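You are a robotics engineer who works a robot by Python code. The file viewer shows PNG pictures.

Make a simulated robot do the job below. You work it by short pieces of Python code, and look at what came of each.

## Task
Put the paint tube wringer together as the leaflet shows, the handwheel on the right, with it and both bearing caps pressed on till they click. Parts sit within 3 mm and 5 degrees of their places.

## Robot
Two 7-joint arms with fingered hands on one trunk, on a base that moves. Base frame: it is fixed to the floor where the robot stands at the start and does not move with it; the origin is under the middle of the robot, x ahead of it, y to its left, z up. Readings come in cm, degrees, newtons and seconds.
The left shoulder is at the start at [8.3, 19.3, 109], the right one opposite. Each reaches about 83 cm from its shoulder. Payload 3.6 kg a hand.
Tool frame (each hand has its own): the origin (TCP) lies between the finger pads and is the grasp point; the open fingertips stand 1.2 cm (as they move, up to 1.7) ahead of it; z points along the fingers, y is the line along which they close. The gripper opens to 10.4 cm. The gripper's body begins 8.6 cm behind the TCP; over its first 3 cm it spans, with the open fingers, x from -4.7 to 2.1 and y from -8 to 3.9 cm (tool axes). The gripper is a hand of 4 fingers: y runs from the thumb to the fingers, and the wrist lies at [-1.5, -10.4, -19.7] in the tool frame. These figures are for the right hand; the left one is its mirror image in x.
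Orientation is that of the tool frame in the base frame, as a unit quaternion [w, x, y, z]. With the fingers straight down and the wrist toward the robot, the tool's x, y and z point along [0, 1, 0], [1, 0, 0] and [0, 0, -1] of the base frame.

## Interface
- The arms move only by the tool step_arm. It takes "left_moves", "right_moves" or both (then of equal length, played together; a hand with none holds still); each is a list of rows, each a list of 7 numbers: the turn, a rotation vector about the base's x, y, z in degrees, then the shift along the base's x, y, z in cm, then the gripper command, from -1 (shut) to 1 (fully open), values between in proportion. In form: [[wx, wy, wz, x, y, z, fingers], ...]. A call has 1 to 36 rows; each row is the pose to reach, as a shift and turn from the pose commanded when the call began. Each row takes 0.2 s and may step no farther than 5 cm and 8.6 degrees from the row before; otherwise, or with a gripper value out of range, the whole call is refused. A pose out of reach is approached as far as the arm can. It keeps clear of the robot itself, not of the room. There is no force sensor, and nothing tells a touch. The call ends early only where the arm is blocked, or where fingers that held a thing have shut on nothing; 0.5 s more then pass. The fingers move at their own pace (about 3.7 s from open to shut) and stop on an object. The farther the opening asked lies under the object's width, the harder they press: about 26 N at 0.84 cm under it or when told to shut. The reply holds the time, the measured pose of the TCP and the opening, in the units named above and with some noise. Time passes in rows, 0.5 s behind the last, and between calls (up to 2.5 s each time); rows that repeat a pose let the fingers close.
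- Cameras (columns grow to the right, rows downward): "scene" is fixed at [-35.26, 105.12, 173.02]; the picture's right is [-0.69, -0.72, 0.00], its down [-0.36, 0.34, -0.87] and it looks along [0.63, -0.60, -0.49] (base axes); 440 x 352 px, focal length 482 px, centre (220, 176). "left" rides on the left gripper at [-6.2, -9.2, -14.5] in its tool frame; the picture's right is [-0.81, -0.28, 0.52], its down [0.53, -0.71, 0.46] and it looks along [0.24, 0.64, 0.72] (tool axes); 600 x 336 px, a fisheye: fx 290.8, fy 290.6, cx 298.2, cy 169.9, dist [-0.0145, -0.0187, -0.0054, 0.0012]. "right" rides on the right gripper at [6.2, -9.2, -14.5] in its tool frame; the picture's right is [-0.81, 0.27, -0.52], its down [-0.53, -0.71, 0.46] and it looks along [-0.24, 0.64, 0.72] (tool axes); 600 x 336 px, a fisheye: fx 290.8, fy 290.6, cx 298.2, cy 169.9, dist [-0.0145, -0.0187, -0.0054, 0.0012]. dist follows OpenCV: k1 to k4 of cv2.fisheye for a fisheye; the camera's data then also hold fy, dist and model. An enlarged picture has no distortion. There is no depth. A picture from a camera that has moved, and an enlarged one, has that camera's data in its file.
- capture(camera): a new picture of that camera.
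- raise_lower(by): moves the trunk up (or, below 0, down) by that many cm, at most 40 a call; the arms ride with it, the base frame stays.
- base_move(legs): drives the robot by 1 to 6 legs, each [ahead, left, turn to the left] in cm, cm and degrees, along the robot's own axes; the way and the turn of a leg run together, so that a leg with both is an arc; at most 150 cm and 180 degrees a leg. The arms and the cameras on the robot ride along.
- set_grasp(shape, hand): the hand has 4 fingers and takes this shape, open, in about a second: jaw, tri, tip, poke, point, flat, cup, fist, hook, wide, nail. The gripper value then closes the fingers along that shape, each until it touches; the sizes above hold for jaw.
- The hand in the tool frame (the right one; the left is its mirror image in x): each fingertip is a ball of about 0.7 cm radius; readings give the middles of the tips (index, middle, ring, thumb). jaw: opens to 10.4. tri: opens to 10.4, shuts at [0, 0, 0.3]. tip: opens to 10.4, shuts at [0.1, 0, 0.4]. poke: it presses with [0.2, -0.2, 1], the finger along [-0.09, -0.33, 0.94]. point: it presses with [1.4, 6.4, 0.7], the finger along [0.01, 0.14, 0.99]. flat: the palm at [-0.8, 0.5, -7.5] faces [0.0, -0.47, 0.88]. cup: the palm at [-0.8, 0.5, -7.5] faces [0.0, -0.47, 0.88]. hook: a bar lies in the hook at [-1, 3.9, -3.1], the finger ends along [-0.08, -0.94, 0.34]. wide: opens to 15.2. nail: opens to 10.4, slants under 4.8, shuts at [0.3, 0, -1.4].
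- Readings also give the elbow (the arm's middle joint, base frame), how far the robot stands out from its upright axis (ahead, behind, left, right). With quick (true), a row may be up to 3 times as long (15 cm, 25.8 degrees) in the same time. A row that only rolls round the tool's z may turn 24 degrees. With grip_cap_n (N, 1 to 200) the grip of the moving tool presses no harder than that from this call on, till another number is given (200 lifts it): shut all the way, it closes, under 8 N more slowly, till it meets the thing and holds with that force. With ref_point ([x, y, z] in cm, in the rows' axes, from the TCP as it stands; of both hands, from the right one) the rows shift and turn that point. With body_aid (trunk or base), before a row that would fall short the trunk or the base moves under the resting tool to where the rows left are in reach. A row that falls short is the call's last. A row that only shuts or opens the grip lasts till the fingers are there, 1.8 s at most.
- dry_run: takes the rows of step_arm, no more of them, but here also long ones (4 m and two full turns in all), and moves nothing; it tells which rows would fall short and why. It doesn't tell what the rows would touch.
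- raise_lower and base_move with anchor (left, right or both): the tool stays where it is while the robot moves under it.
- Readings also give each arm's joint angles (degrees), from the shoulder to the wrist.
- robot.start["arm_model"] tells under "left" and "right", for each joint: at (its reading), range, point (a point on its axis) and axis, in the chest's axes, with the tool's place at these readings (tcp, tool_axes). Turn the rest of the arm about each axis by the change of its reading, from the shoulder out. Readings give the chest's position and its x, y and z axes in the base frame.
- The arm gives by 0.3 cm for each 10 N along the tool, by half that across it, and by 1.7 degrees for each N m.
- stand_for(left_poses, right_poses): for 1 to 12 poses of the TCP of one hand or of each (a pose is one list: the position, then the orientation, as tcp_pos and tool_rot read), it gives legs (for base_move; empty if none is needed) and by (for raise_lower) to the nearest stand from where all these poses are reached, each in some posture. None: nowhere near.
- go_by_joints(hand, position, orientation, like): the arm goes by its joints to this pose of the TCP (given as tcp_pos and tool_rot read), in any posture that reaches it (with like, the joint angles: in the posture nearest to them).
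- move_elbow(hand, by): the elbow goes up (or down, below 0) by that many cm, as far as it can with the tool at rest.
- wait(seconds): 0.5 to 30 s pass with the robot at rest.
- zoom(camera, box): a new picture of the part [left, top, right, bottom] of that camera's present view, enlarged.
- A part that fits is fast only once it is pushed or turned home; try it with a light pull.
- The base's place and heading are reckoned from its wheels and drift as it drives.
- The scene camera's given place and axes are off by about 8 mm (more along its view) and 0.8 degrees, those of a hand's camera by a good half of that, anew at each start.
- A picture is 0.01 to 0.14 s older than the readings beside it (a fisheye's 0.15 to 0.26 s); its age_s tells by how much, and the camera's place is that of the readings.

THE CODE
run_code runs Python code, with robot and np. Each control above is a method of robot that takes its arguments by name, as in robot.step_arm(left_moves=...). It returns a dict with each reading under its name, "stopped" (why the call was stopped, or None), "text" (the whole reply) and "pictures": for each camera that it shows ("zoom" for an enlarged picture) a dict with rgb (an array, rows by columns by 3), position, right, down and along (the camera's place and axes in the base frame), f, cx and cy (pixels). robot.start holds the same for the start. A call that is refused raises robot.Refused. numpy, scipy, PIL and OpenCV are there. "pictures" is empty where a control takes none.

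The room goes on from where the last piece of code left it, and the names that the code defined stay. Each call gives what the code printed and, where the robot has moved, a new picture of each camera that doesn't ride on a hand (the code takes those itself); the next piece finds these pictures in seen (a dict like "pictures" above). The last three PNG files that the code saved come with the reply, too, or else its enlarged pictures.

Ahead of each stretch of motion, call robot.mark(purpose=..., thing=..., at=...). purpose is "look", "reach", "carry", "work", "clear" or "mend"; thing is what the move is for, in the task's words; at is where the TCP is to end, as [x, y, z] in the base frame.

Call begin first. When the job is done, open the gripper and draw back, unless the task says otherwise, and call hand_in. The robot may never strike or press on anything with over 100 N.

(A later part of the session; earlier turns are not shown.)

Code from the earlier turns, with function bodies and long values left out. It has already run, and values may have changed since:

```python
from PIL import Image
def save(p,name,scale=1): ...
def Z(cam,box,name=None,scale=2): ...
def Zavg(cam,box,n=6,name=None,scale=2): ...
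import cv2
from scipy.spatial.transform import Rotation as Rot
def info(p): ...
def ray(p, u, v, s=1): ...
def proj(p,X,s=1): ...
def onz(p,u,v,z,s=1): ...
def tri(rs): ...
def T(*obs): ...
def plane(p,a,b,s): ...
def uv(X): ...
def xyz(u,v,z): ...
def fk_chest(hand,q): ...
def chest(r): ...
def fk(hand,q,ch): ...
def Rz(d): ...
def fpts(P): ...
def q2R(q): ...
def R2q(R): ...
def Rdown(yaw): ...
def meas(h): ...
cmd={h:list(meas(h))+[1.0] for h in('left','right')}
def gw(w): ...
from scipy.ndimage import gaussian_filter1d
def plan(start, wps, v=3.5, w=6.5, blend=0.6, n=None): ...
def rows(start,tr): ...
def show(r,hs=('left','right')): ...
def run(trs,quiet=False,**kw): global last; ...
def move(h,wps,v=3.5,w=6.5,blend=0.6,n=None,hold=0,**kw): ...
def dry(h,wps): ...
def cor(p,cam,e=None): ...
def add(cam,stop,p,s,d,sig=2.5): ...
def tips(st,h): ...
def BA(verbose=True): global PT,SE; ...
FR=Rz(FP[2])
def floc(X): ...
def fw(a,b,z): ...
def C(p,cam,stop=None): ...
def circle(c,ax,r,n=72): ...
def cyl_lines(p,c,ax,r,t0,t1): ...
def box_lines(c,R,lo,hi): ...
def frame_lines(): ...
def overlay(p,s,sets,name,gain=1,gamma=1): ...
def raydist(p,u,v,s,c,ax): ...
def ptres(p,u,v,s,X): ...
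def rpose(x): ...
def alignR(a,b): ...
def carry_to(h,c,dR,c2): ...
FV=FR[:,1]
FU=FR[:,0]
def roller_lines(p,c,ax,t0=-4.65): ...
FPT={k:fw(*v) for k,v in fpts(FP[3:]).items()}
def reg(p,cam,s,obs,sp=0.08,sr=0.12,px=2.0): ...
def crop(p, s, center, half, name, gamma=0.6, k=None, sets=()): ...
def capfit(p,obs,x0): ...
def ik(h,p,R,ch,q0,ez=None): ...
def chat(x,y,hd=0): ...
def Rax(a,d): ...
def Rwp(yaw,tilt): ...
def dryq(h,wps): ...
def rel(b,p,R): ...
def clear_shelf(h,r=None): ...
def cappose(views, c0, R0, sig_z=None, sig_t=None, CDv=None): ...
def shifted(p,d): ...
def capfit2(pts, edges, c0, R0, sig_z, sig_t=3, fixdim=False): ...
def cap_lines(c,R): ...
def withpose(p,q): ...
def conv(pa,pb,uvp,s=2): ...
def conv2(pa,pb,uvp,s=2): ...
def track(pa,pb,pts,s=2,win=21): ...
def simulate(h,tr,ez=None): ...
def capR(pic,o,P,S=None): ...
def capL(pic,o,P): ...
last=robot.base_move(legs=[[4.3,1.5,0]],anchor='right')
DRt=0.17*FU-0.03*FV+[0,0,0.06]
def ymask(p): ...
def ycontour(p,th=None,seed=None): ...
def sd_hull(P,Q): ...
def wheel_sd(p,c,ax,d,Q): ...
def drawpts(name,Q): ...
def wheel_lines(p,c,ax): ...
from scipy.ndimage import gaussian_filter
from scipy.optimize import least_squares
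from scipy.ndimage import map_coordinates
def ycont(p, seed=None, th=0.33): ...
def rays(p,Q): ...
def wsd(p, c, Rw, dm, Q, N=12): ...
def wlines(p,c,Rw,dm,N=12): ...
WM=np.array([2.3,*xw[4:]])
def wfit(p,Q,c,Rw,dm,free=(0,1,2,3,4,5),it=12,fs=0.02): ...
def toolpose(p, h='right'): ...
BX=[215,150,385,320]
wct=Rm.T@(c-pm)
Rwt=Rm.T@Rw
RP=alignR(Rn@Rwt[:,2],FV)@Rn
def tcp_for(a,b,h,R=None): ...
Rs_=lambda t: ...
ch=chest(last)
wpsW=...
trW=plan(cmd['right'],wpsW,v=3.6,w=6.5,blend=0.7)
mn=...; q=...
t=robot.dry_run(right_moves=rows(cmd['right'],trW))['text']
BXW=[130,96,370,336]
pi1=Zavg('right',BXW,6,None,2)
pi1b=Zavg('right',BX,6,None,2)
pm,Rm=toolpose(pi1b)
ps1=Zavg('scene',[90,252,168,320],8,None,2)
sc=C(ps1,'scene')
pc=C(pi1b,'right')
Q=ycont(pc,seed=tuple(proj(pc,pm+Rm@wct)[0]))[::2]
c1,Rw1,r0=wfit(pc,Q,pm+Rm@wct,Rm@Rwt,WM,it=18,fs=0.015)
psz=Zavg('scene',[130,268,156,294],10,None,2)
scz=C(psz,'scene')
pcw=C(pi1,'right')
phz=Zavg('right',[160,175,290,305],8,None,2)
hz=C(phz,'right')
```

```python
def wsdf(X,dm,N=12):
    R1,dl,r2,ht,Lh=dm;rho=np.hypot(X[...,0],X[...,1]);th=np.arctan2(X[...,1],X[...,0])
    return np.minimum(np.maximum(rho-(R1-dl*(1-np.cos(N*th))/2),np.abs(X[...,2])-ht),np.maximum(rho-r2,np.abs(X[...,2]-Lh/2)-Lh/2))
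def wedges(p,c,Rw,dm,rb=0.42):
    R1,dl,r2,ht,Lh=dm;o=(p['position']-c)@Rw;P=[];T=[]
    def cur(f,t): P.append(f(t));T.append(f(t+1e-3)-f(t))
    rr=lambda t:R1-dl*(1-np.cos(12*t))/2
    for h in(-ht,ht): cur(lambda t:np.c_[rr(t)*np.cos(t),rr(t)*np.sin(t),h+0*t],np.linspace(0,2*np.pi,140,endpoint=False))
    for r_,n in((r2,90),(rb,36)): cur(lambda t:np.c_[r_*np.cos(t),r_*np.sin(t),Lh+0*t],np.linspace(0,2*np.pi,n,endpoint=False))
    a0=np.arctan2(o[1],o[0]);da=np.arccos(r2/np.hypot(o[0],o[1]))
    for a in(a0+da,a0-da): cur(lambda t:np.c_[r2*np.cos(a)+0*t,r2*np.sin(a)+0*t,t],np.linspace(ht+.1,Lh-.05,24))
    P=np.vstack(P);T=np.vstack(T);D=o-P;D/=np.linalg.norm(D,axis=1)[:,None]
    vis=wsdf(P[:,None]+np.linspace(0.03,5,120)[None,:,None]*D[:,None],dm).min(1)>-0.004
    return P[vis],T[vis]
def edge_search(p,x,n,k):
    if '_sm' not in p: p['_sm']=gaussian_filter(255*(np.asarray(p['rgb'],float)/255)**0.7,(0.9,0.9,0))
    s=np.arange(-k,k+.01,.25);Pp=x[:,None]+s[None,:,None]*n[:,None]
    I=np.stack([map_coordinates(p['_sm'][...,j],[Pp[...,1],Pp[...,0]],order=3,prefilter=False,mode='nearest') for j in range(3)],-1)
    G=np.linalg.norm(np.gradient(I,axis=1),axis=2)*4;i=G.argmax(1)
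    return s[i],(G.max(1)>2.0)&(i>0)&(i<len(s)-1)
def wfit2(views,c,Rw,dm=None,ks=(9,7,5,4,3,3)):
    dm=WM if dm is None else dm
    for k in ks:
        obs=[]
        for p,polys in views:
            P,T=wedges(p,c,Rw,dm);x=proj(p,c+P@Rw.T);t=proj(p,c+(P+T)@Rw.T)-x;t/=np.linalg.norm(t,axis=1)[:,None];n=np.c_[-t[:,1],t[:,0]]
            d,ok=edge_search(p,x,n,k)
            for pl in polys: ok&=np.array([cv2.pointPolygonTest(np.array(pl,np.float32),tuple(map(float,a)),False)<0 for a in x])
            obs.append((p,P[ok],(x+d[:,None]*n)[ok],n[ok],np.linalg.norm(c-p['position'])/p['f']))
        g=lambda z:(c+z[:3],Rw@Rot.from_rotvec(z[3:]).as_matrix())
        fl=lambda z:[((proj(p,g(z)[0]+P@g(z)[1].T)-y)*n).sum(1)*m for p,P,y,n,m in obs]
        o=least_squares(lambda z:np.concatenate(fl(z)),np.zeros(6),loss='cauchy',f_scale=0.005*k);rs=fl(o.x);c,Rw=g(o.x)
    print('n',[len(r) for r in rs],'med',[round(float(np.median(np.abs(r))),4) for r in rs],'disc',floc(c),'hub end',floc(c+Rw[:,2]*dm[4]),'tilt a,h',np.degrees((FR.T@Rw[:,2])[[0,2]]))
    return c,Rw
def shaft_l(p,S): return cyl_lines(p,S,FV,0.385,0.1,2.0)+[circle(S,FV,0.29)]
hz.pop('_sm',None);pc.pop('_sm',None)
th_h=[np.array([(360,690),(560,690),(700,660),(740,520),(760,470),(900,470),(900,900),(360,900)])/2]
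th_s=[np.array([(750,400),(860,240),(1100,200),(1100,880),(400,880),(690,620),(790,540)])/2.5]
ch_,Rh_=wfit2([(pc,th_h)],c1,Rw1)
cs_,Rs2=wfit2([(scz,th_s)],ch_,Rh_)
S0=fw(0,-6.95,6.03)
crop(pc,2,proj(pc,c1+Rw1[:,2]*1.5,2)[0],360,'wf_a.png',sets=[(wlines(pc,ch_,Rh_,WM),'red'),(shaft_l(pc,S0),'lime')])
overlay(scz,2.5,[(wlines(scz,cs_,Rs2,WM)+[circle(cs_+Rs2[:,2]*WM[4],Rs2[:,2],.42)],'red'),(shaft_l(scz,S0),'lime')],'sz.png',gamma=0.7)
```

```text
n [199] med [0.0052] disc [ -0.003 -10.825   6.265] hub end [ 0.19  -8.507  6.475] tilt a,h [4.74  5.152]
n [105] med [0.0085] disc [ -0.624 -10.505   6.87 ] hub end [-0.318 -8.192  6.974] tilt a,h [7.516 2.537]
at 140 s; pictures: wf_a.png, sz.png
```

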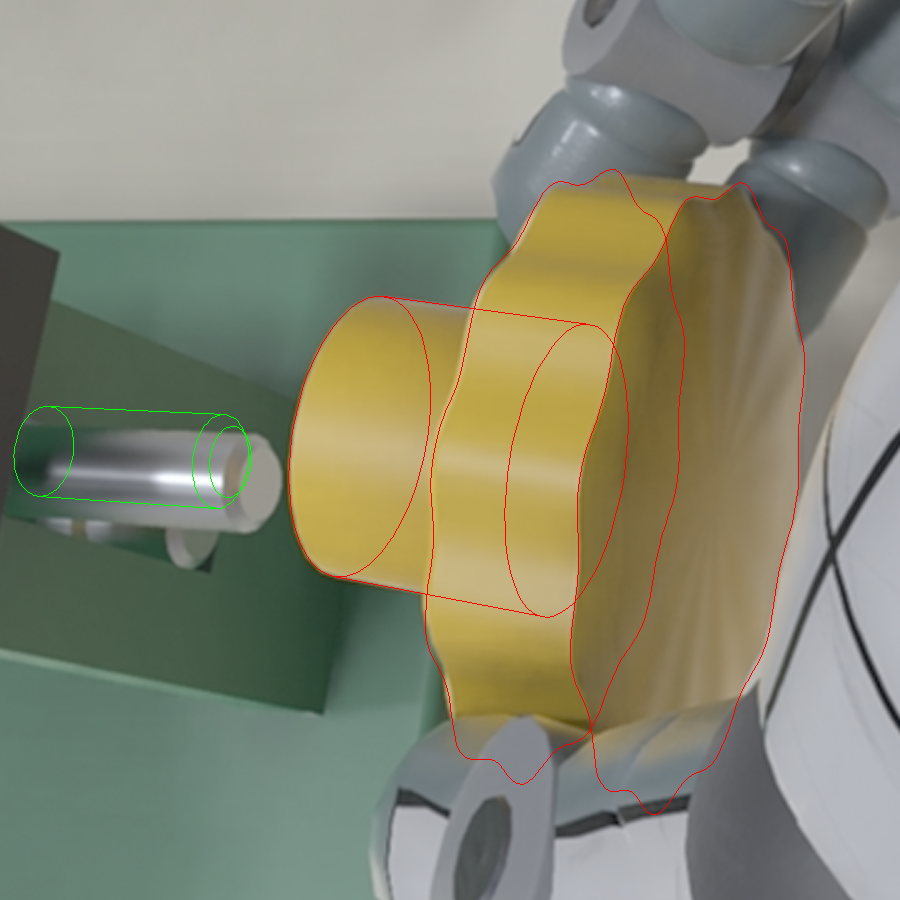

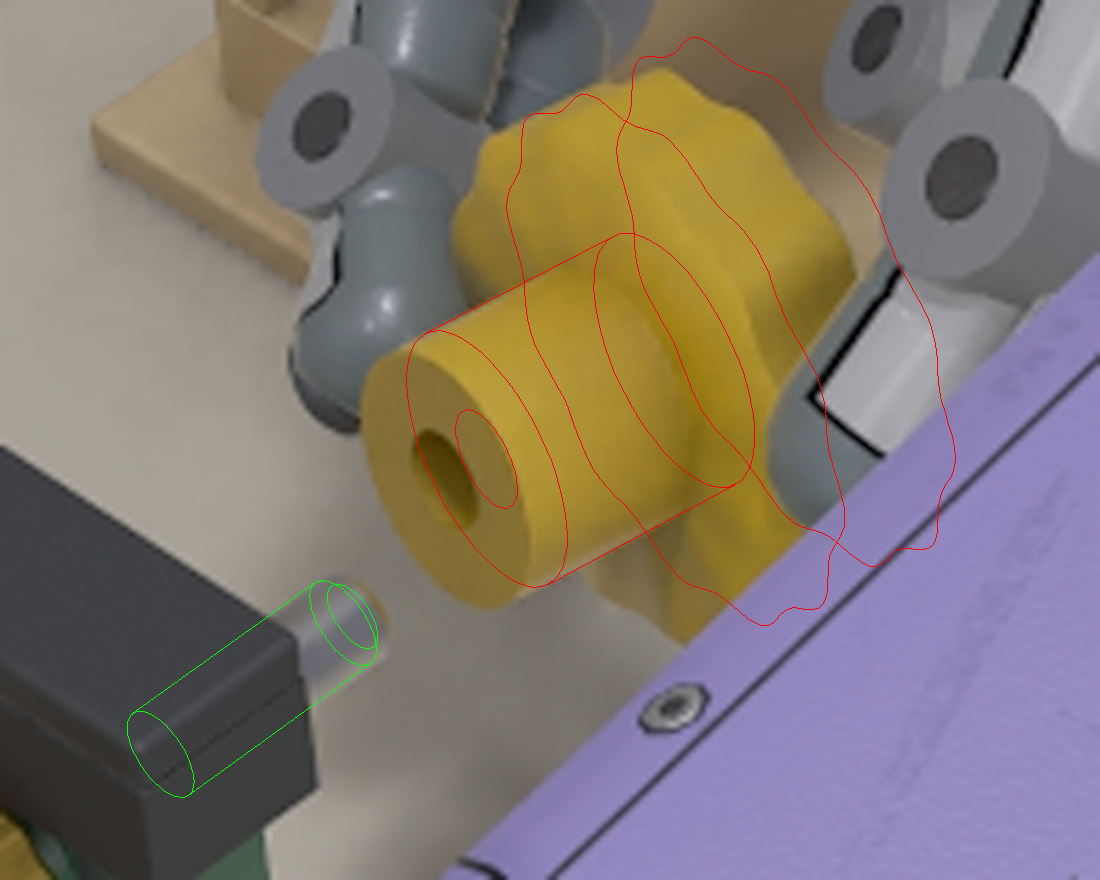

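```python
def shaft_l(p,S): return cyl_lines(p,S,FV,0.4,0.1,2.0)+[circle(S,FV,0.3)]
S0=fw(0,-7.07,6.03);FPT['S']=S0
hzr=reg(phz,'right',2,{'R_foot_fo':(977,673),'R_slot_fo':(864,531),'S':(914,443),'cLbi':conv2(pi1,phz,(222,638)),'wh':conv2(pi1,phz,(554,131))},sp=0.2,sr=0.2) if np.allclose(pi1['along'],phz['along'],atol=0.01) else None
if hzr is None: print('axes differ',pi1['along'],phz['along'])
else:
    d=ray(hzr,(914,443),2) if 0 else rays(hzr,(np.array([[914,443.]])+.5)/2-.5)[0]
    v=S0-hzr['position'];off=v-(v@d)*d;print('off',FR.T@off);hzr['position']=hzr['position']+off
    print('cam shift',FR.T@(hzr['position']-hz['position']))
    pr=withpose(pc,hzr)
    A0=np.stack([pc[k] for k in('right','down','along')],1);A1=np.stack([pr[k] for k in('right','down','along')],1)
    c2=pr['position']+A1@A0.T@(ch_-pc['position']);R2=A1@A0.T@Rh_
    c2,R2=wfit2([(pr,th_h)],c2,R2,ks=(3,3))
    print('scene px of hub end',proj(scz,c2+R2[:,2]*WM[4],2.5))
    c3,R3=wfit2([(pr,th_h),(scz,th_s)],c2,R2,ks=(9,9,7,5,4,3,3))
    c4,R4=wfit2([(scz,th_s)],c3,R3,ks=(7,5,4,3,3))
    crop(pr,2,proj(pr,c3+R3[:,2]*1.5,2)[0],360,'wf_a.png',sets=[(wlines(pr,c3,R3,WM),'red'),(shaft_l(pr,S0),'lime')])
    overlay(scz,2.5,[(wlines(scz,c3,R3,WM)+[circle(c3+R3[:,2]*WM[4],R3[:,2],.42)],'red'),(shaft_l(scz,S0),'lime')],'sz.png',gamma=0.7)
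```

```text
reg [-0.183 -0.176 -0.153  0.095  0.178 -0.073] px rms 2.2872107611933163
off [0.002 0.008 0.006]
cam shift [0.085 0.093 0.278]
n [200] med [0.0053] disc [  0.116 -10.781   6.524] hub end [ 0.312 -8.462  6.727] tilt a,h [4.795 4.978]
scene px of hub end [[460.622 430.513]]
n [193, 85] med [0.0047, 0.0232] disc [  0.113 -10.805   6.564] hub end [ 0.305 -8.486  6.767] tilt a,h [4.717 4.966]
n [94] med [0.0211] disc [-2.598 -8.799  9.549] hub end [-2.406 -6.472  9.608] tilt a,h [4.714 1.452]
at 140 s; pictures: wf_a.png, sz.png
```

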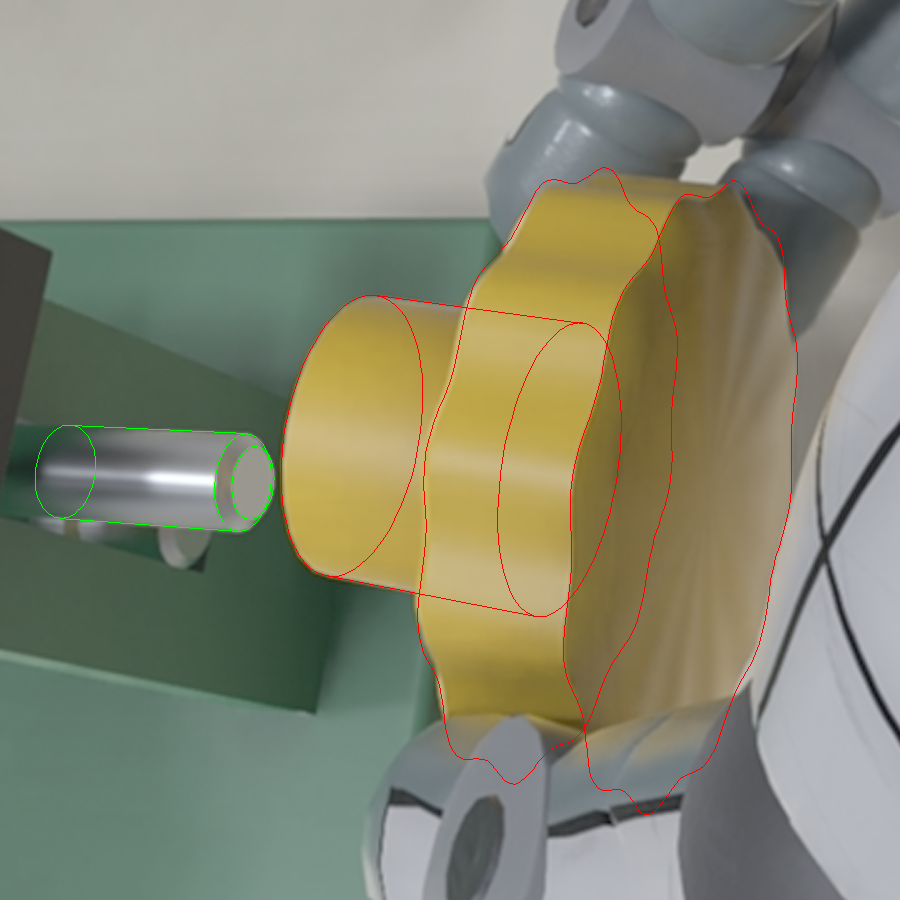

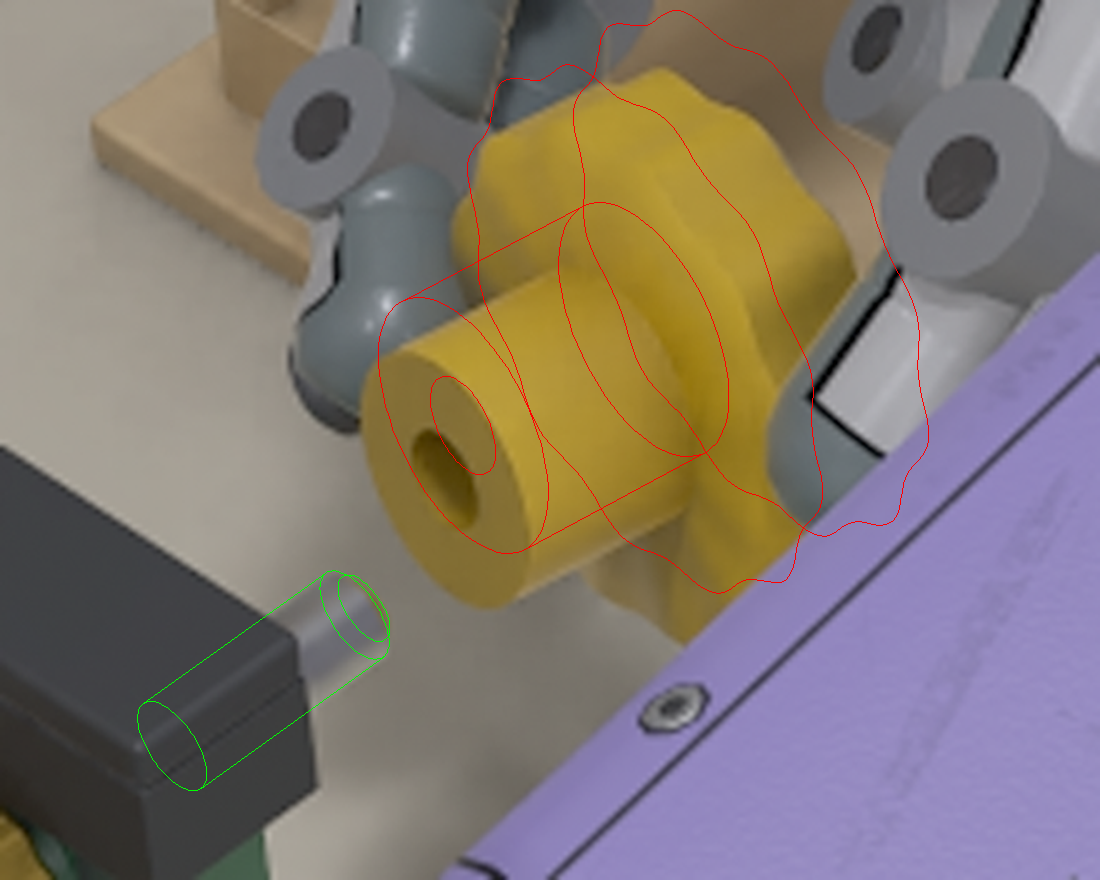

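```python
def rr_(p,px,s): return rays(p,(np.array([px],float)+.5)/s-.5)[0]
def meet(o1,d1,o2,d2):
    t=np.linalg.lstsq(np.c_[d1,-d2],o2-o1,rcond=None)[0];a,b=o1+t[0]*d1,o2+t[1]*d2;return a,b
H2=c2+R2[:,2]*WM[4];d1=H2-pr['position'];d1/=np.linalg.norm(d1)
Ha,Hb=meet(pr['position'],d1,scz['position'],rr_(scz,(446+2,479-2),2.5))
print(floc(Ha),floc(Hb),'ratio',np.linalg.norm(Ha-pr['position'])/np.linalg.norm(H2-pr['position']))
def wfit_s(p,polys,c,Rw,ks=(7,5,4,3,3)):
    c_,R_=wfit2([(p,polys)],c,Rw,ks=ks);k=np.linalg.norm(c-p['position'])/np.linalg.norm(c_-p['position']);print('size',k);return c_,R_,k
c4,R4,k4=wfit_s(scz,th_s,Hb-R2[:,2]*WM[4],R2)
overlay(scz,2.5,[(wlines(scz,c4,R4,WM)+[circle(c4+R4[:,2]*WM[4],R4[:,2],.42)],'red'),(shaft_l(scz,S0),'lime')],'sz.png',gamma=0.7)
print(proj(scz,c4+R4[:,2]*WM[4],2.5))
```

```text
[ 0.374 -8.249  6.403] [ 0.31  -8.283  6.369] ratio 1.0217491013078572
n [249] med [0.0052] disc [  0.157 -10.594   6.073] hub end [ 0.356 -8.28   6.316] tilt a,h [4.863 5.963]
size 0.9993906721563303
[[444.397 479.745]]
at 140 s; pictures: sz.png
```

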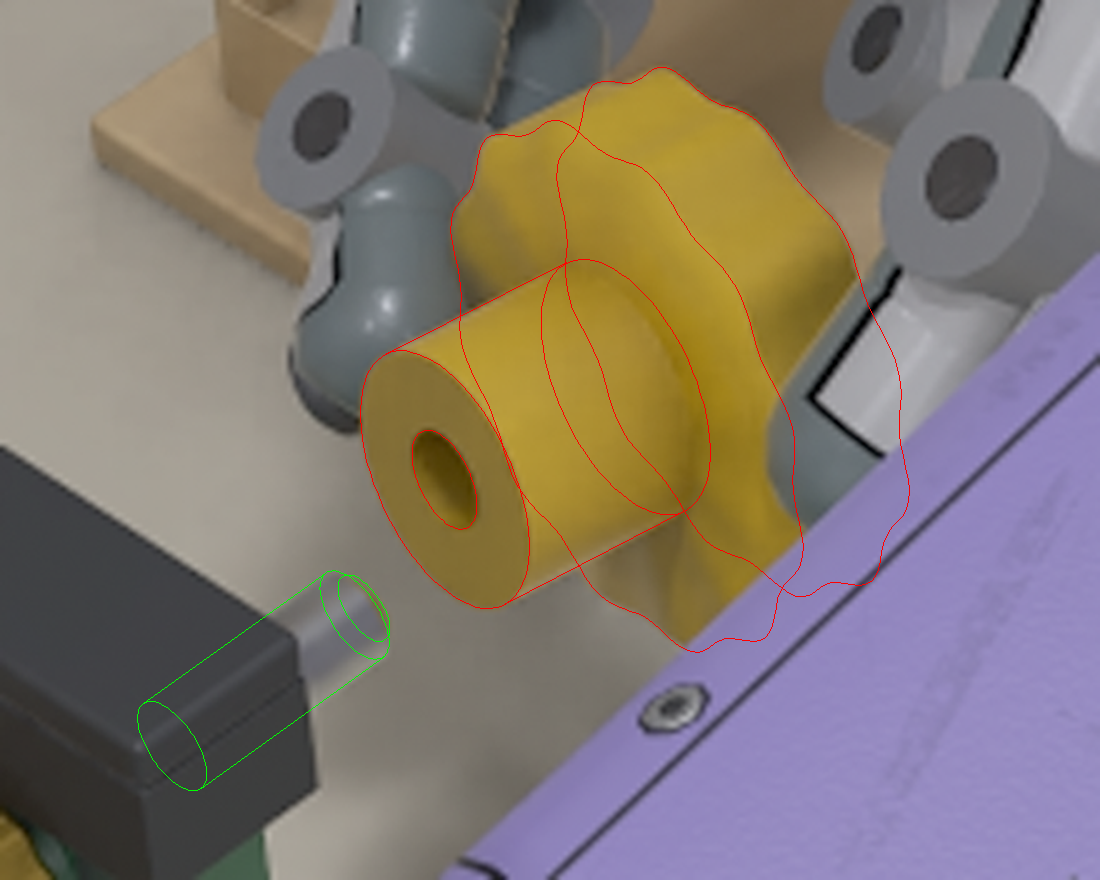

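```python
Hc=fw(0.37,-8.26,6.36);axw=R2[:,2]+R4[:,2];axw/=np.linalg.norm(axw)
dR=alignR(axw,FV)
wp=carry_to('right',Hc,dR,fw(0,-7.37,6.03))
print(dryq('right',[wp,(wp[0]+FV*3.5,wp[1],None)]))
ct=(c2-pr['position'])@A1;Rt=A1.T@R2   # wheel in camera axes
r=move('right',[wp],v=0.6,w=2.5,hold=1)
def look_fit(Hguess,Rguess,tag=''):
    global ct,Rt
    pb=Zavg('right',BX,6,None,2);pcb=C(pb,'right');A=np.stack([pcb[k] for k in('right','down','along')],1)
    c,R_=wfit2([(pcb,th_h)],pcb['position']+A@ct,A@Rt,ks=(7,5,4,3,3));ct=(c-pcb['position'])@A;Rt=A.T@R_
    sz=C(Zavg('scene',[130,268,156,294],8,None,2),'scene')
    cs,Rs=wfit2([(sz,th_s)],Hguess-R_[:,2]*WM[4],R_,ks=(7,5,4,3,3))
    q=crop(pcb,2,proj(pcb,c+R_[:,2]*2,2)[0],400,'wf_a.png',sets=[(wlines(pcb,c,R_,WM),'red'),(shaft_l(pcb,S0),'lime')])
    overlay(sz,2.5,[(wlines(sz,cs,Rs,WM)+[circle(cs+Rs[:,2]*WM[4],Rs[:,2],.42)],'red'),(shaft_l(sz,S0),'lime')],'sz.png',gamma=0.7)
    return pcb,c,R_,sz,cs,Rs,q
th_s=[np.array([(660,440),(790,260),(1100,200),(1100,880),(400,880),(690,640),(720,600)])/2.5]
L2=look_fit(fw(0,-7.37,6.0),None)
phz2=Zavg('right',[160,175,290,305],8,None,2);overlay(phz2,2,[],'hz.png',gamma=0.6)
```

```text
every row is in reach
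t 141.1 stopped: None chest [24.46, 28.59, 110.01] base [17.88, 28.6, -0.2]
right tcp [50.58 52.38 84.04] uv [56.346 46.121 84.04 ] err [-0.193 -0.083 -0.116] rerr [ 0.002  0.103 -0.37 ] w 3.69
  q [106.6, 7.7, -96.1, 118.0, -141.5, 59.5, -44.0] elbow uv [56.457  1.644 99.54 ] tips [[0.98, 2.34, 0.4], [-0.88, 2.42, 0.31], [-2.49, -0.43, -6.57], [-0.03, -2.86, 0.3]]
n [201] med [0.0048] disc [ 0.002 -9.92   6.283] hub end [ 0.012 -7.585  6.273] tilt a,h [ 0.238 -0.235]
n [260] med [0.0053] disc [ 0.151 -9.855  5.906] hub end [ 0.183 -7.52   5.915] tilt a,h [0.794 0.204]
at 141 s; pictures: scene, wf_a.png, sz.png, hz.png
```

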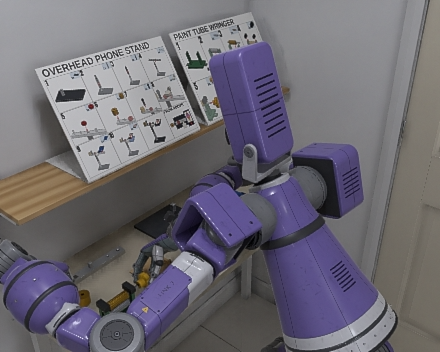

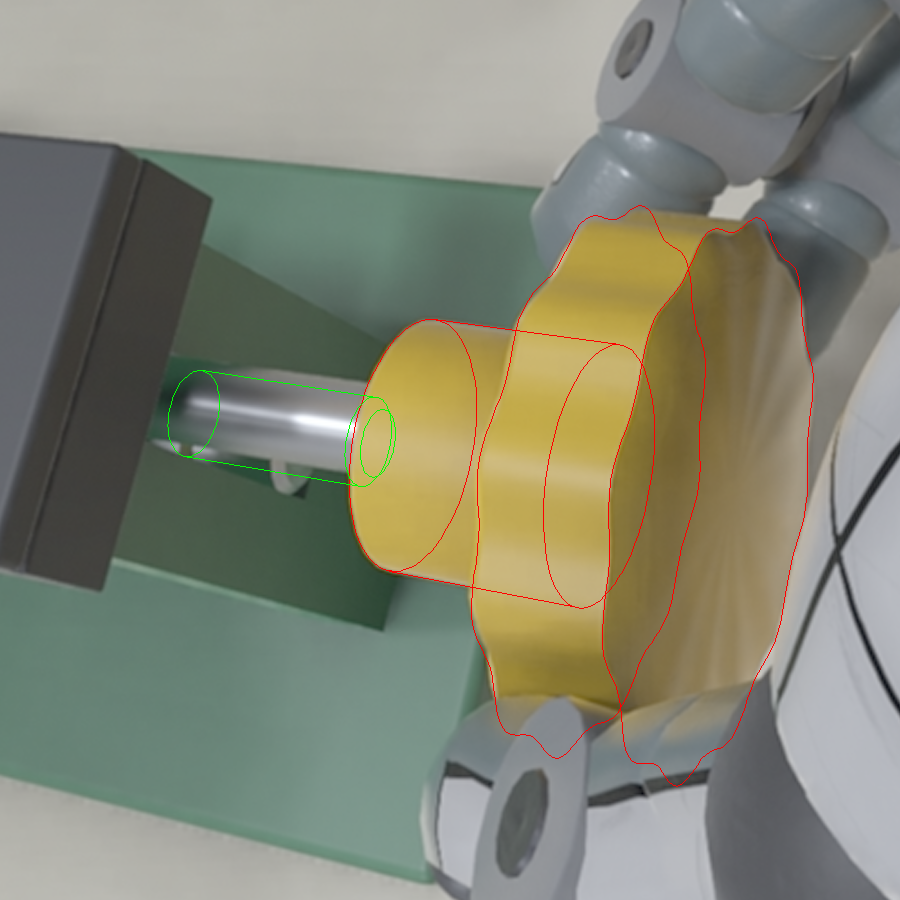

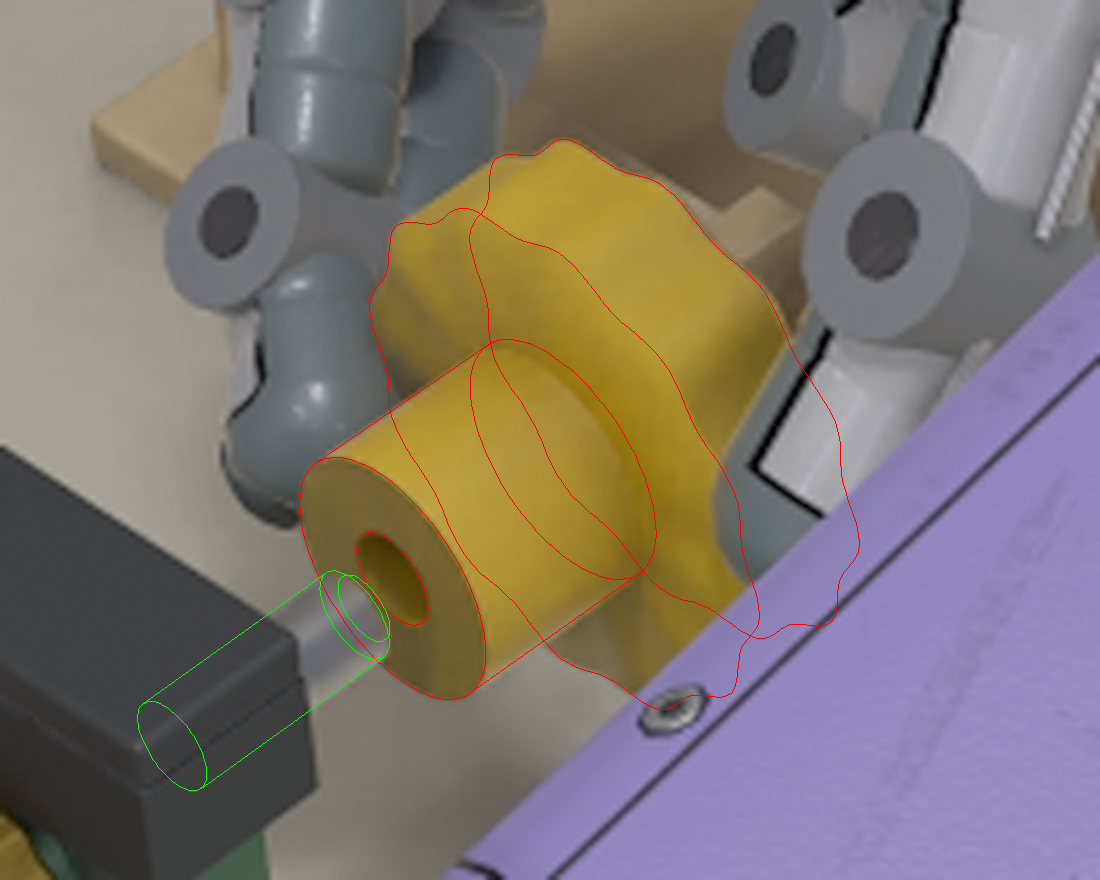

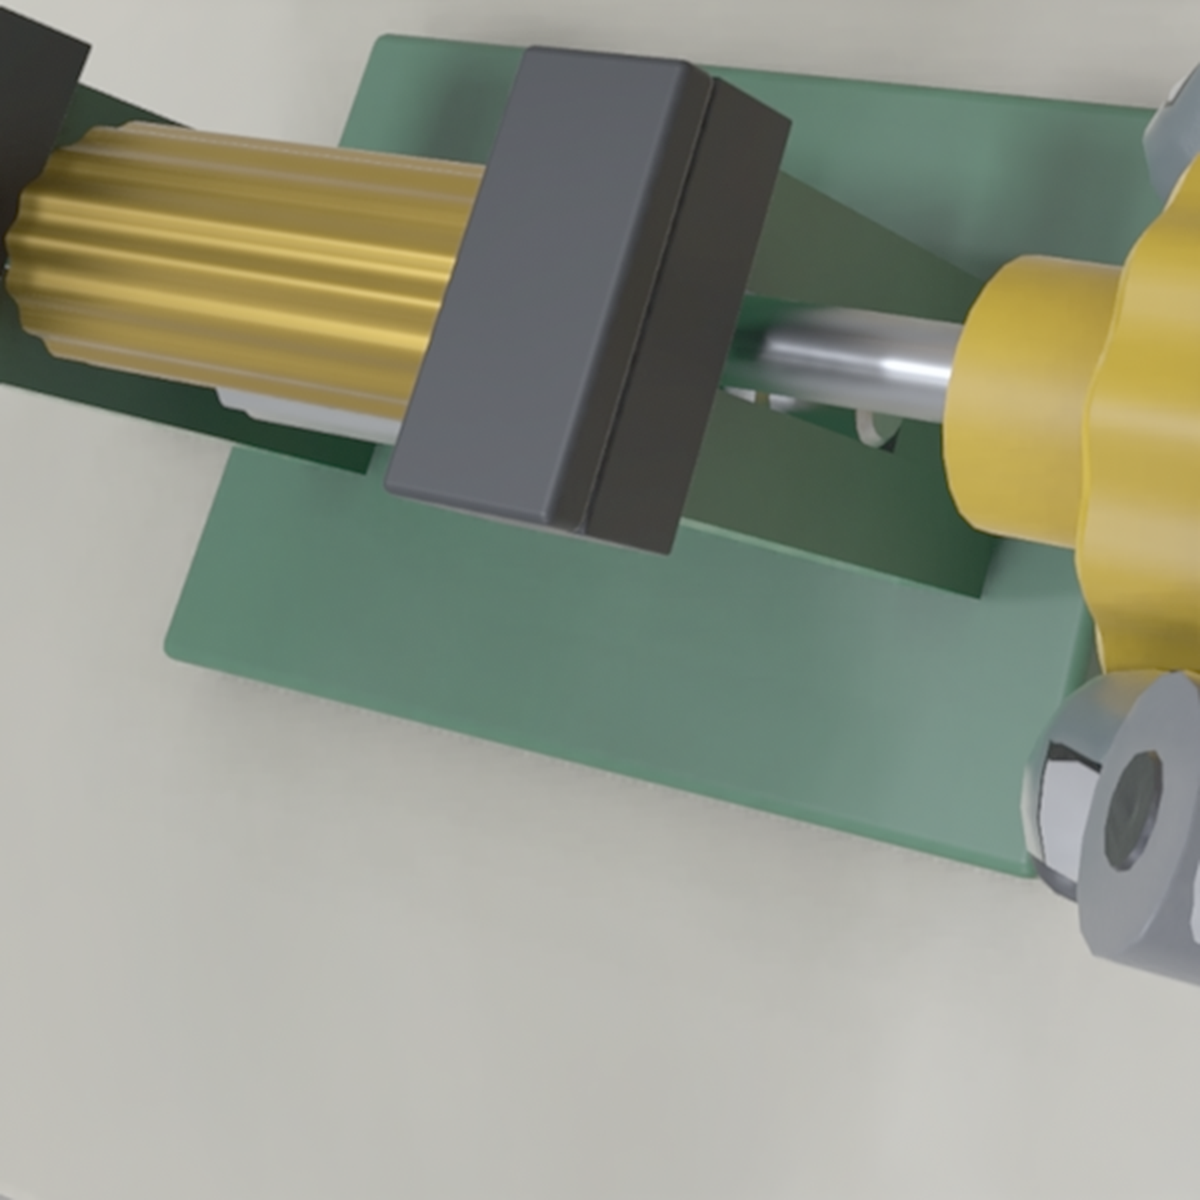

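```python
def shaft_off(p,b0,b1,k=12):
    d=S0-p['position'];n3=np.cross(d,FV);n3/=np.linalg.norm(n3)
    bs=np.linspace(b0,b1,30);offs=np.linspace(-0.8,0.8,321)
    P=np.array([fw(0,b,6.03) for b in bs])[:,None]+offs[None,:,None]*n3
    x=proj(p,P.reshape(-1,3));im=gaussian_filter(np.asarray(p['rgb'],float),(.7,.7,0))
    I=np.stack([map_coordinates(im[...,j],[x[:,1],x[:,0]],order=1) for j in range(3)],-1).reshape(30,321,3)
    return n3,offs,I
pcb,c_,R_,sz,cs,Rs,q=L2
n1,offs,I1=shaft_off(pcb,-6.2,-6.8);n2,_,I2=shaft_off(sz,-6.45,-6.9);_,_,I3=shaft_off(scz,-6.45,-6.9)
ed=[]
for I in(I1,I2,I3):
    G=gaussian_filter1d(np.linalg.norm(np.gradient(I.mean(0),axis=0),axis=1),2)
    pk=[i for i in range(1,320) if G[i]>G[i-1] and G[i]>=G[i+1] and G[i]>0.12*G.max()];print([(round(offs[i],3),round(G[i],2)) for i in pk])
Image.fromarray(np.clip(np.vstack([I1,I2,I3])*1.5,0,255).astype('uint8')).resize((1284,450),Image.BICUBIC).save('prof.png')
print('hand',FR.T@n1,(c_+R_[:,2]*WM[4]-S0)@n1,'scene',FR.T@n2,(cs+Rs[:,2]*WM[4]-S0)@n2)
```

```text
[(np.float64(-0.29), np.float64(8.78)), (np.float64(0.005), np.float64(8.87)), (np.float64(0.065), np.float64(10.74)), (np.float64(0.155), np.float64(16.47)), (np.float64(0.515), np.float64(8.28))]
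[(np.float64(-0.41), np.float64(3.57)), (np.float64(-0.33), np.float64(1.8)), (np.float64(-0.27), np.float64(2.0)), (np.float64(0.035), np.float64(2.04)), (np.float64(0.17), np.float64(1.48)), (np.float64(0.21), np.float64(1.4)), (np.float64(0.385), np.float64(2.49))]
[(np.float64(-0.41), np.float64(2.97)), (np.float64(-0.325), np.float64(1.71)), (np.float64(-0.27), np.float64(2.0)), (np.float64(0.035), np.float64(2.14)), (np.float64(0.17), np.float64(1.52)), (np.float64(0.38), np.float64(2.9)), (np.float64(0.555), np.float64(0.42)), (np.float64(0.665), np.float64(0.5)), (np.float64(0.745), np.float64(0.44))]
hand [ 0.992 -0.     0.127] 0.042923542198721076 scene [0.746 0.    0.666] 0.05973719163051596
at 141 s; pictures: prof.png
```

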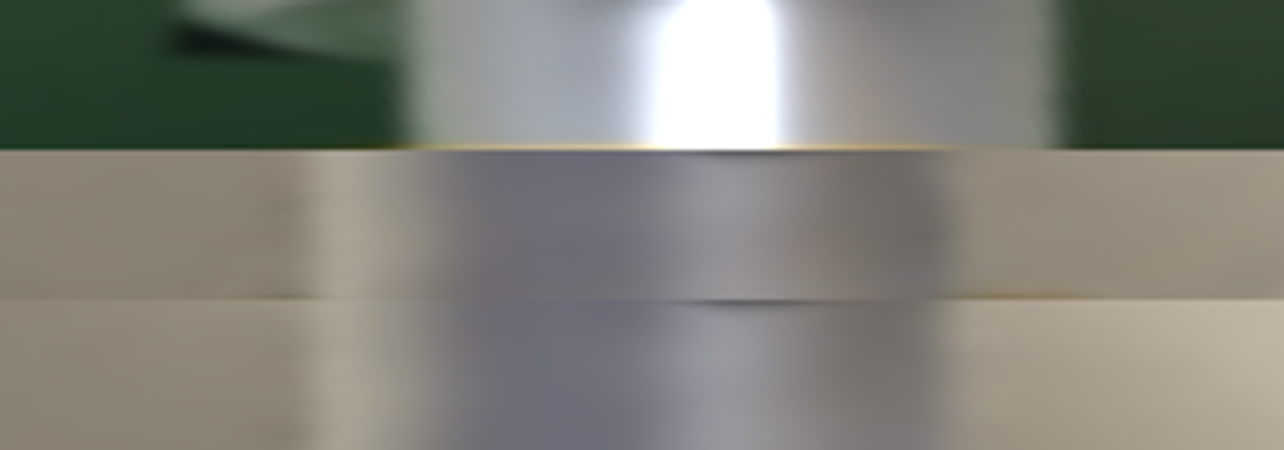

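```python
Z3=np.array([0,0,1.])
p0=cmd['right'][0]+0.10*FU-0.21*Z3; R_in=cmd['right'][1]
tr=[(p0+FV*b,R_in,-1.0) for b in (0.0,0.1,0.25,0.42,0.6,0.75)]
r=run({'right':tr})
th_s=[np.array([(600,490),(740,290),(1100,200),(1100,880),(400,880),(650,670),(660,640)])/2.5,np.array([(0,430),(300,630),(325,790),(200,880),(0,880)])/2.5]
L3=look_fit(fw(0,-6.56,6.02),None)
```

```text
t 142.7 stopped: None chest [24.46, 28.61, 110.01] base [17.88, 28.6, -0.2]
right tcp [50.54 53.15 84.02] uv [56.396 46.89  84.02 ] err [-0.246 -0.07   0.074] rerr [ 0.109 -0.032 -0.273] w 3.61
  q [106.2, 6.2, -96.1, 116.6, -141.8, 59.5, -44.0] elbow uv [56.616  2.391 99.45 ] tips [[0.98, 2.34, 0.4], [-0.88, 2.5, 0.34], [-2.49, -0.43, -6.57], [-0.15, -2.82, 0.32]]
n [206] med [0.0063] disc [-0.005 -9.232  6.05 ] hub end [ 0.009 -6.897  6.034] tilt a,h [ 0.341 -0.39 ]
n [239] med [0.0054] disc [ 0.156 -9.069  5.755] hub end [ 0.183 -6.733  5.76 ] tilt a,h [0.674 0.121]
at 143 s; pictures: scene, wf_a.png, sz.png
```

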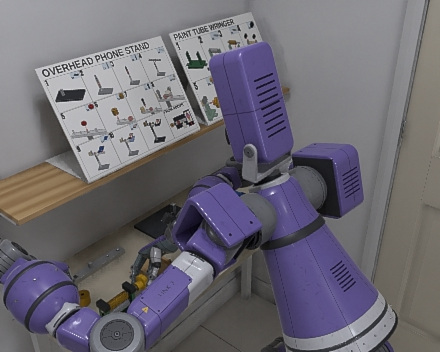

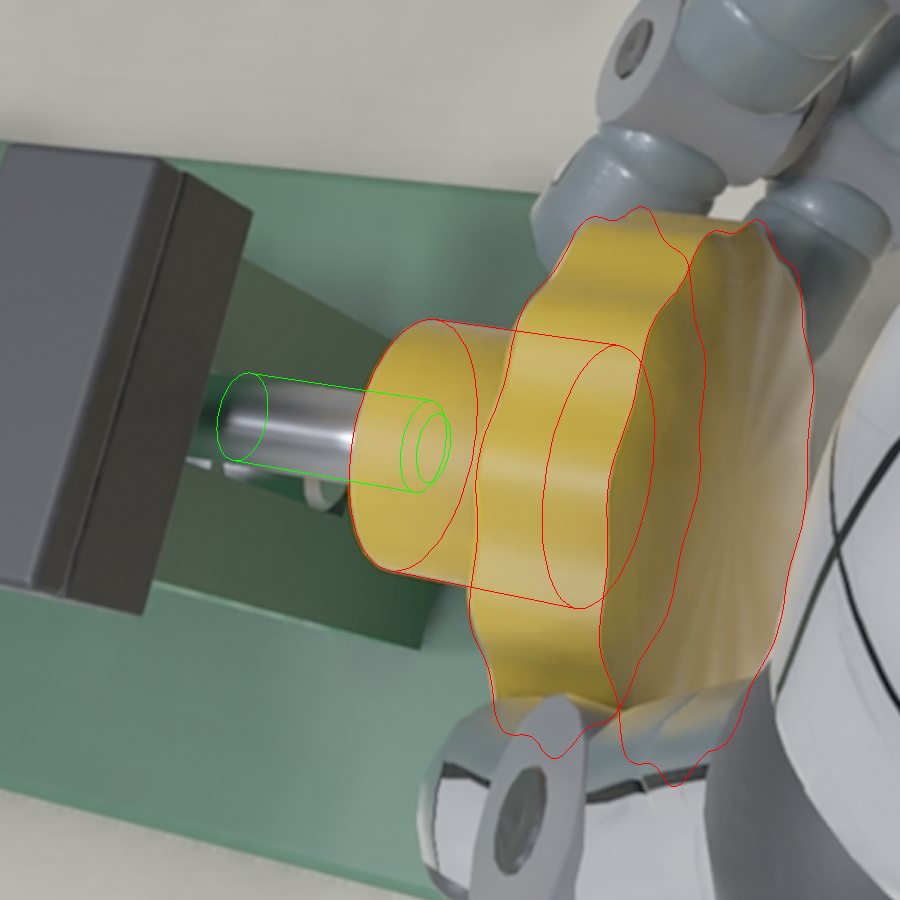

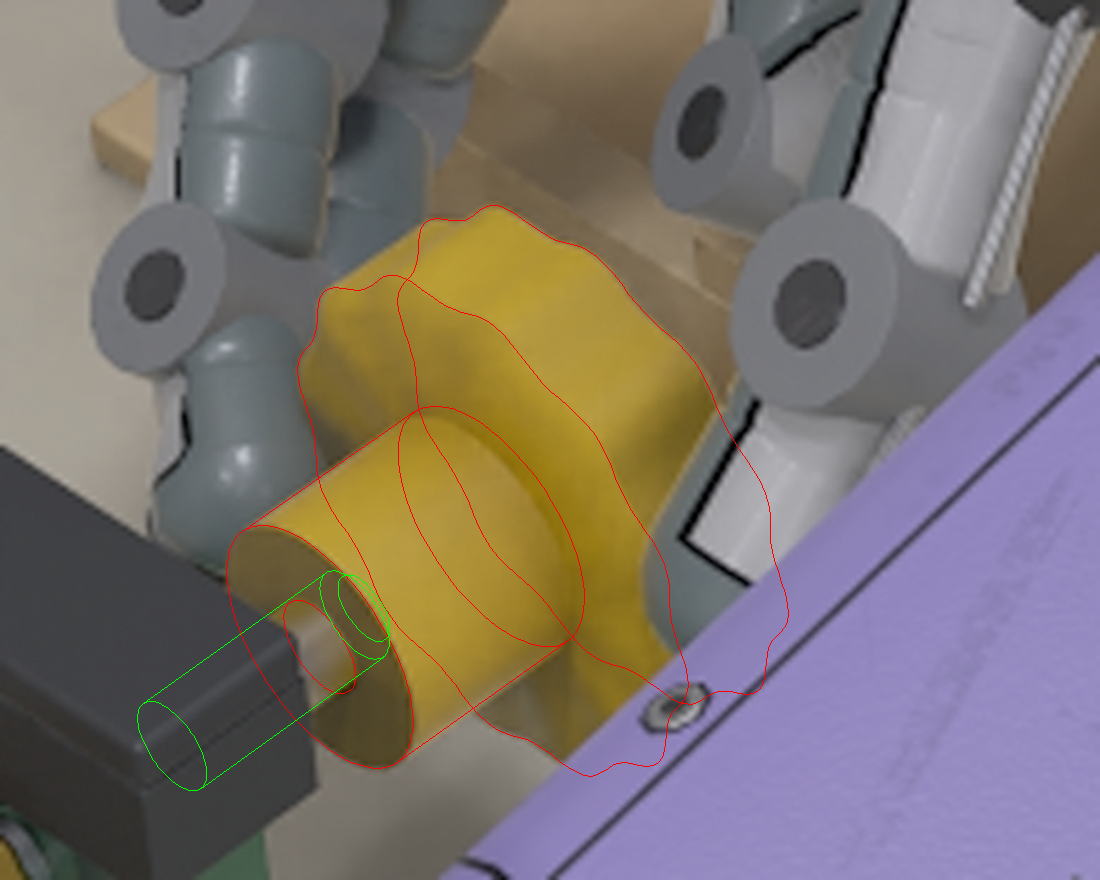

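```python
def wheel_b(L):
    sz,cs,Rs=L[3:6];H=cs+Rs[:,2]*WM[4];d=H-sz['position'];d/=np.linalg.norm(d)
    a,b=meet(sz['position'],d,S0,FV);return floc(a)
print(wheel_b(L3));ct3=ct.copy()
tr=[(p0+FV*b,R_in,-1.0) for b in (0.9,1.15,1.4,1.65,1.85,2.05,2.2)]
r=run({'right':tr})
th_s=[np.array([(480,580),(620,360),(1100,200),(1100,880),(380,880),(520,760),(530,720)])/2.5,np.array([(0,430),(310,630),(330,790),(200,880),(0,880)])/2.5]
print('tcp b',floc(meas('right')[0]))
L4=look_fit(fw(0,-5.3,6.02),None);print(wheel_b(L4),ct-ct3)
```

```text
[-0.032 -6.57   6.001]
t 144.3 stopped: None chest [24.45, 28.55, 110.01] base [17.88, 28.59, -0.2]
right tcp [50.61 54.5  83.96] uv [56.623 48.223 83.96 ] err [-0.008 -0.16   0.014] rerr [ 0.109 -0.032 -0.273] w 3.56
  q [106.1, 3.8, -95.9, 114.4, -141.6, 59.8, -44.0] elbow uv [56.593  3.572 99.45 ] tips [[0.8, 2.26, 0.46], [-0.88, 2.5, 0.34], [-2.49, -0.43, -6.57], [-0.15, -2.82, 0.32]]
tcp b [ 0.177 -7.454  5.89 ]
n [197] med [0.0054] disc [-0.047 -7.992  6.086] hub end [-0.047 -5.657  6.065] tilt a,h [ 0.006 -0.521]
n [148] med [0.0099] disc [ 0.044 -7.702  5.975] hub end [ 0.049 -5.367  5.967] tilt a,h [ 0.122 -0.189]
[-0.004 -5.328  6.026] [ 0.024  0.004 -0.023]
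at 144 s; pictures: scene, wf_a.png, sz.png
```

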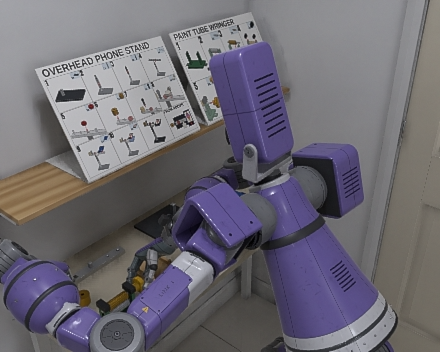

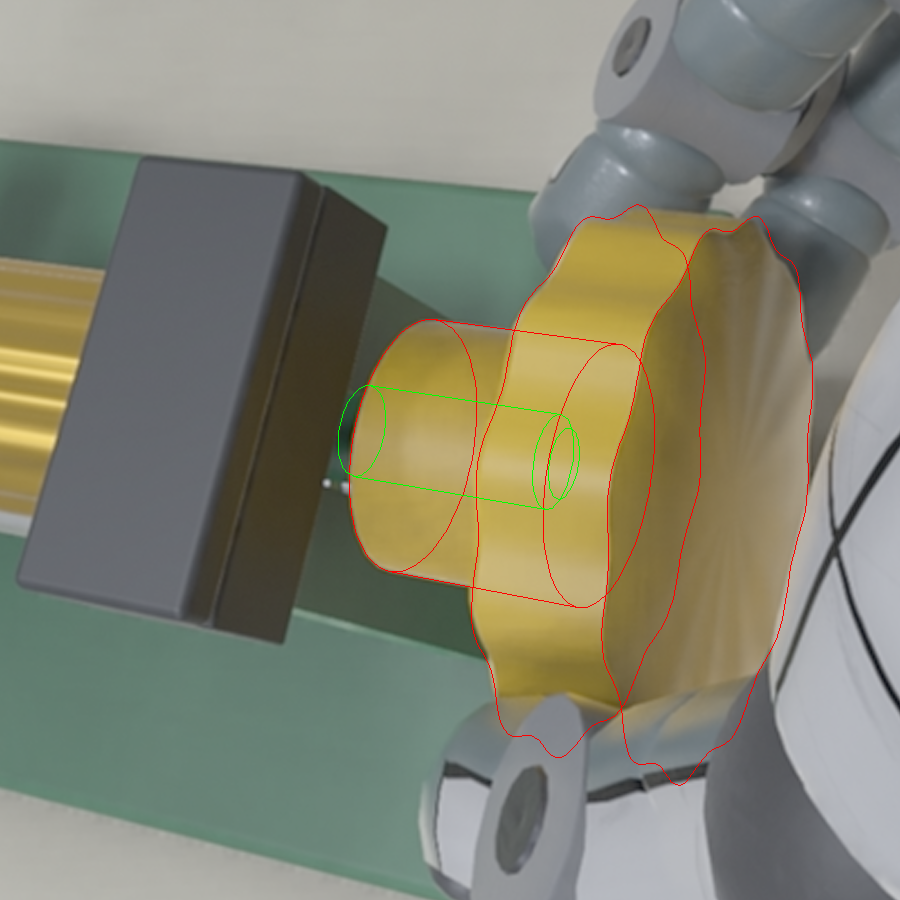

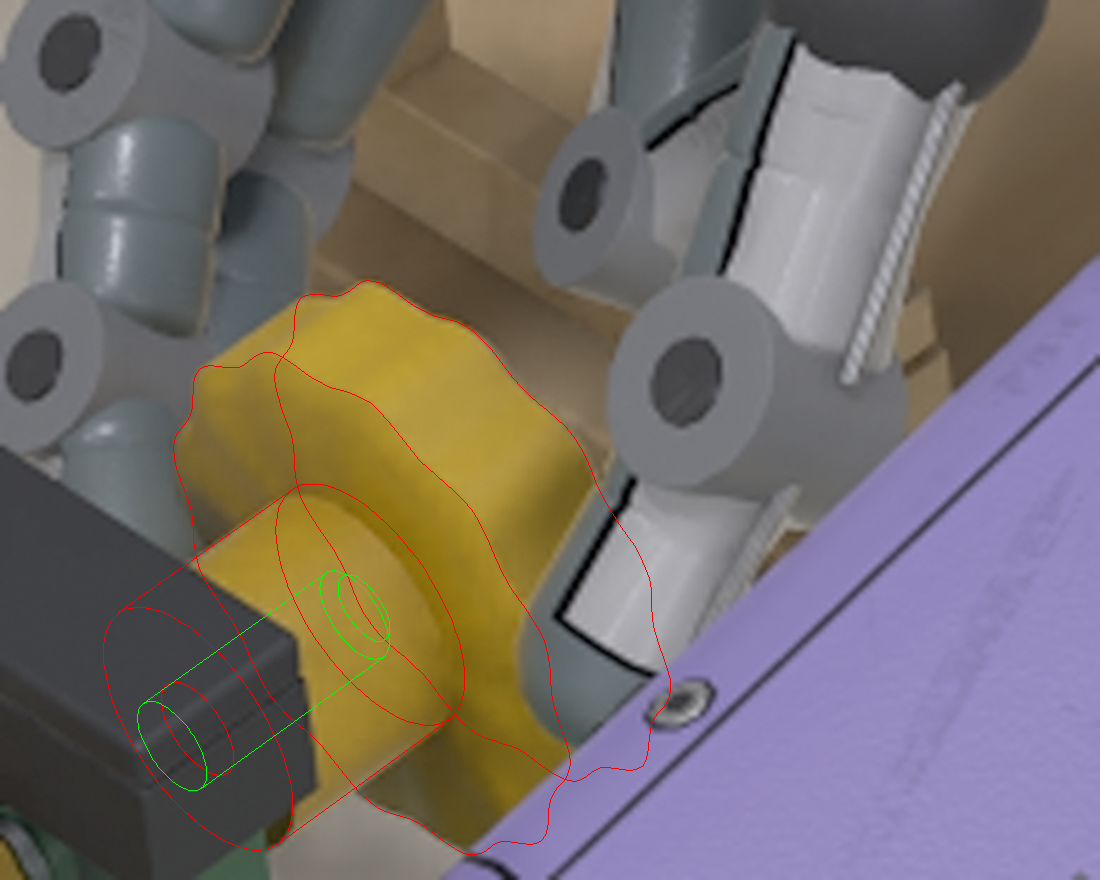

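```python
SB=[92,268,160,320]
sA=Zavg('scene',SB,8,None,2)
Cm=R_in@np.diag([.015,.015,.03])@R_in.T
pseat=p0+FV*2.0
robot.mark(purpose='work',thing='handwheel',at=pseat.round(2).tolist())
tr=[(pseat+Cm@FV*F,R_in,-1.0) for F in (10,18,28,38,47,54,54,54,54)]
r=run({'right':tr},grip_cap_n=200)
print('tcp',floc(meas('right')[0]),'force',FR.T@np.linalg.solve(Cm,cmd['right'][0]-meas('right')[0]-[.13,.03,.04]))
L5=look_fit(fw(0,-5.3,6.02),None);print(wheel_b(L5),ct-ct3)
pm5,Rm5=toolpose(Zavg('right',BX,4));print('force',FR.T@np.linalg.solve(Cm,cmd['right'][0]-pm5-[.13,.03,.04]))
sB=Zavg('scene',SB,8,None,2);overlay(sB,2.5,[],'sB.png',gamma=0.7)
```

```text
t 146.3 stopped: None chest [24.34, 28.62, 110.07] base [17.88, 28.6, -0.2]
right tcp [50.32 55.16 83.73] uv [56.412 48.912 83.73 ] err [-0.005 -0.519  0.149] rerr [-0.124 -0.007 -0.118] w 3.17
  q [105.9, 2.4, -96.0, 112.9, -141.4, 59.8, -44.3] elbow uv [56.847  4.277 99.23 ] tips [[0.91, 1.43, 0.21], [-0.92, 2.4, 0.26], [-2.49, -0.43, -6.57], [-0.54, -2.71, 0.18]]
tcp [-0.035 -6.765  5.66 ] force [ 0.394 21.039 -2.337]
n [68] med [0.015] disc [-0.034 -7.313  6.046] hub end [ 0.06  -4.981  5.96 ] tilt a,h [ 2.307 -2.124]
n [138] med [0.0062] disc [-0.099 -7.525  6.059] hub end [-0.096 -5.19   6.1  ] tilt a,h [0.074 1.017]
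[-0.019 -5.247  6.013] [ 0.042 -0.04  -0.118]
force [ -6.649  16.352 -10.423]
at 146 s; pictures: scene, wf_a.png, sz.png, sB.png
```

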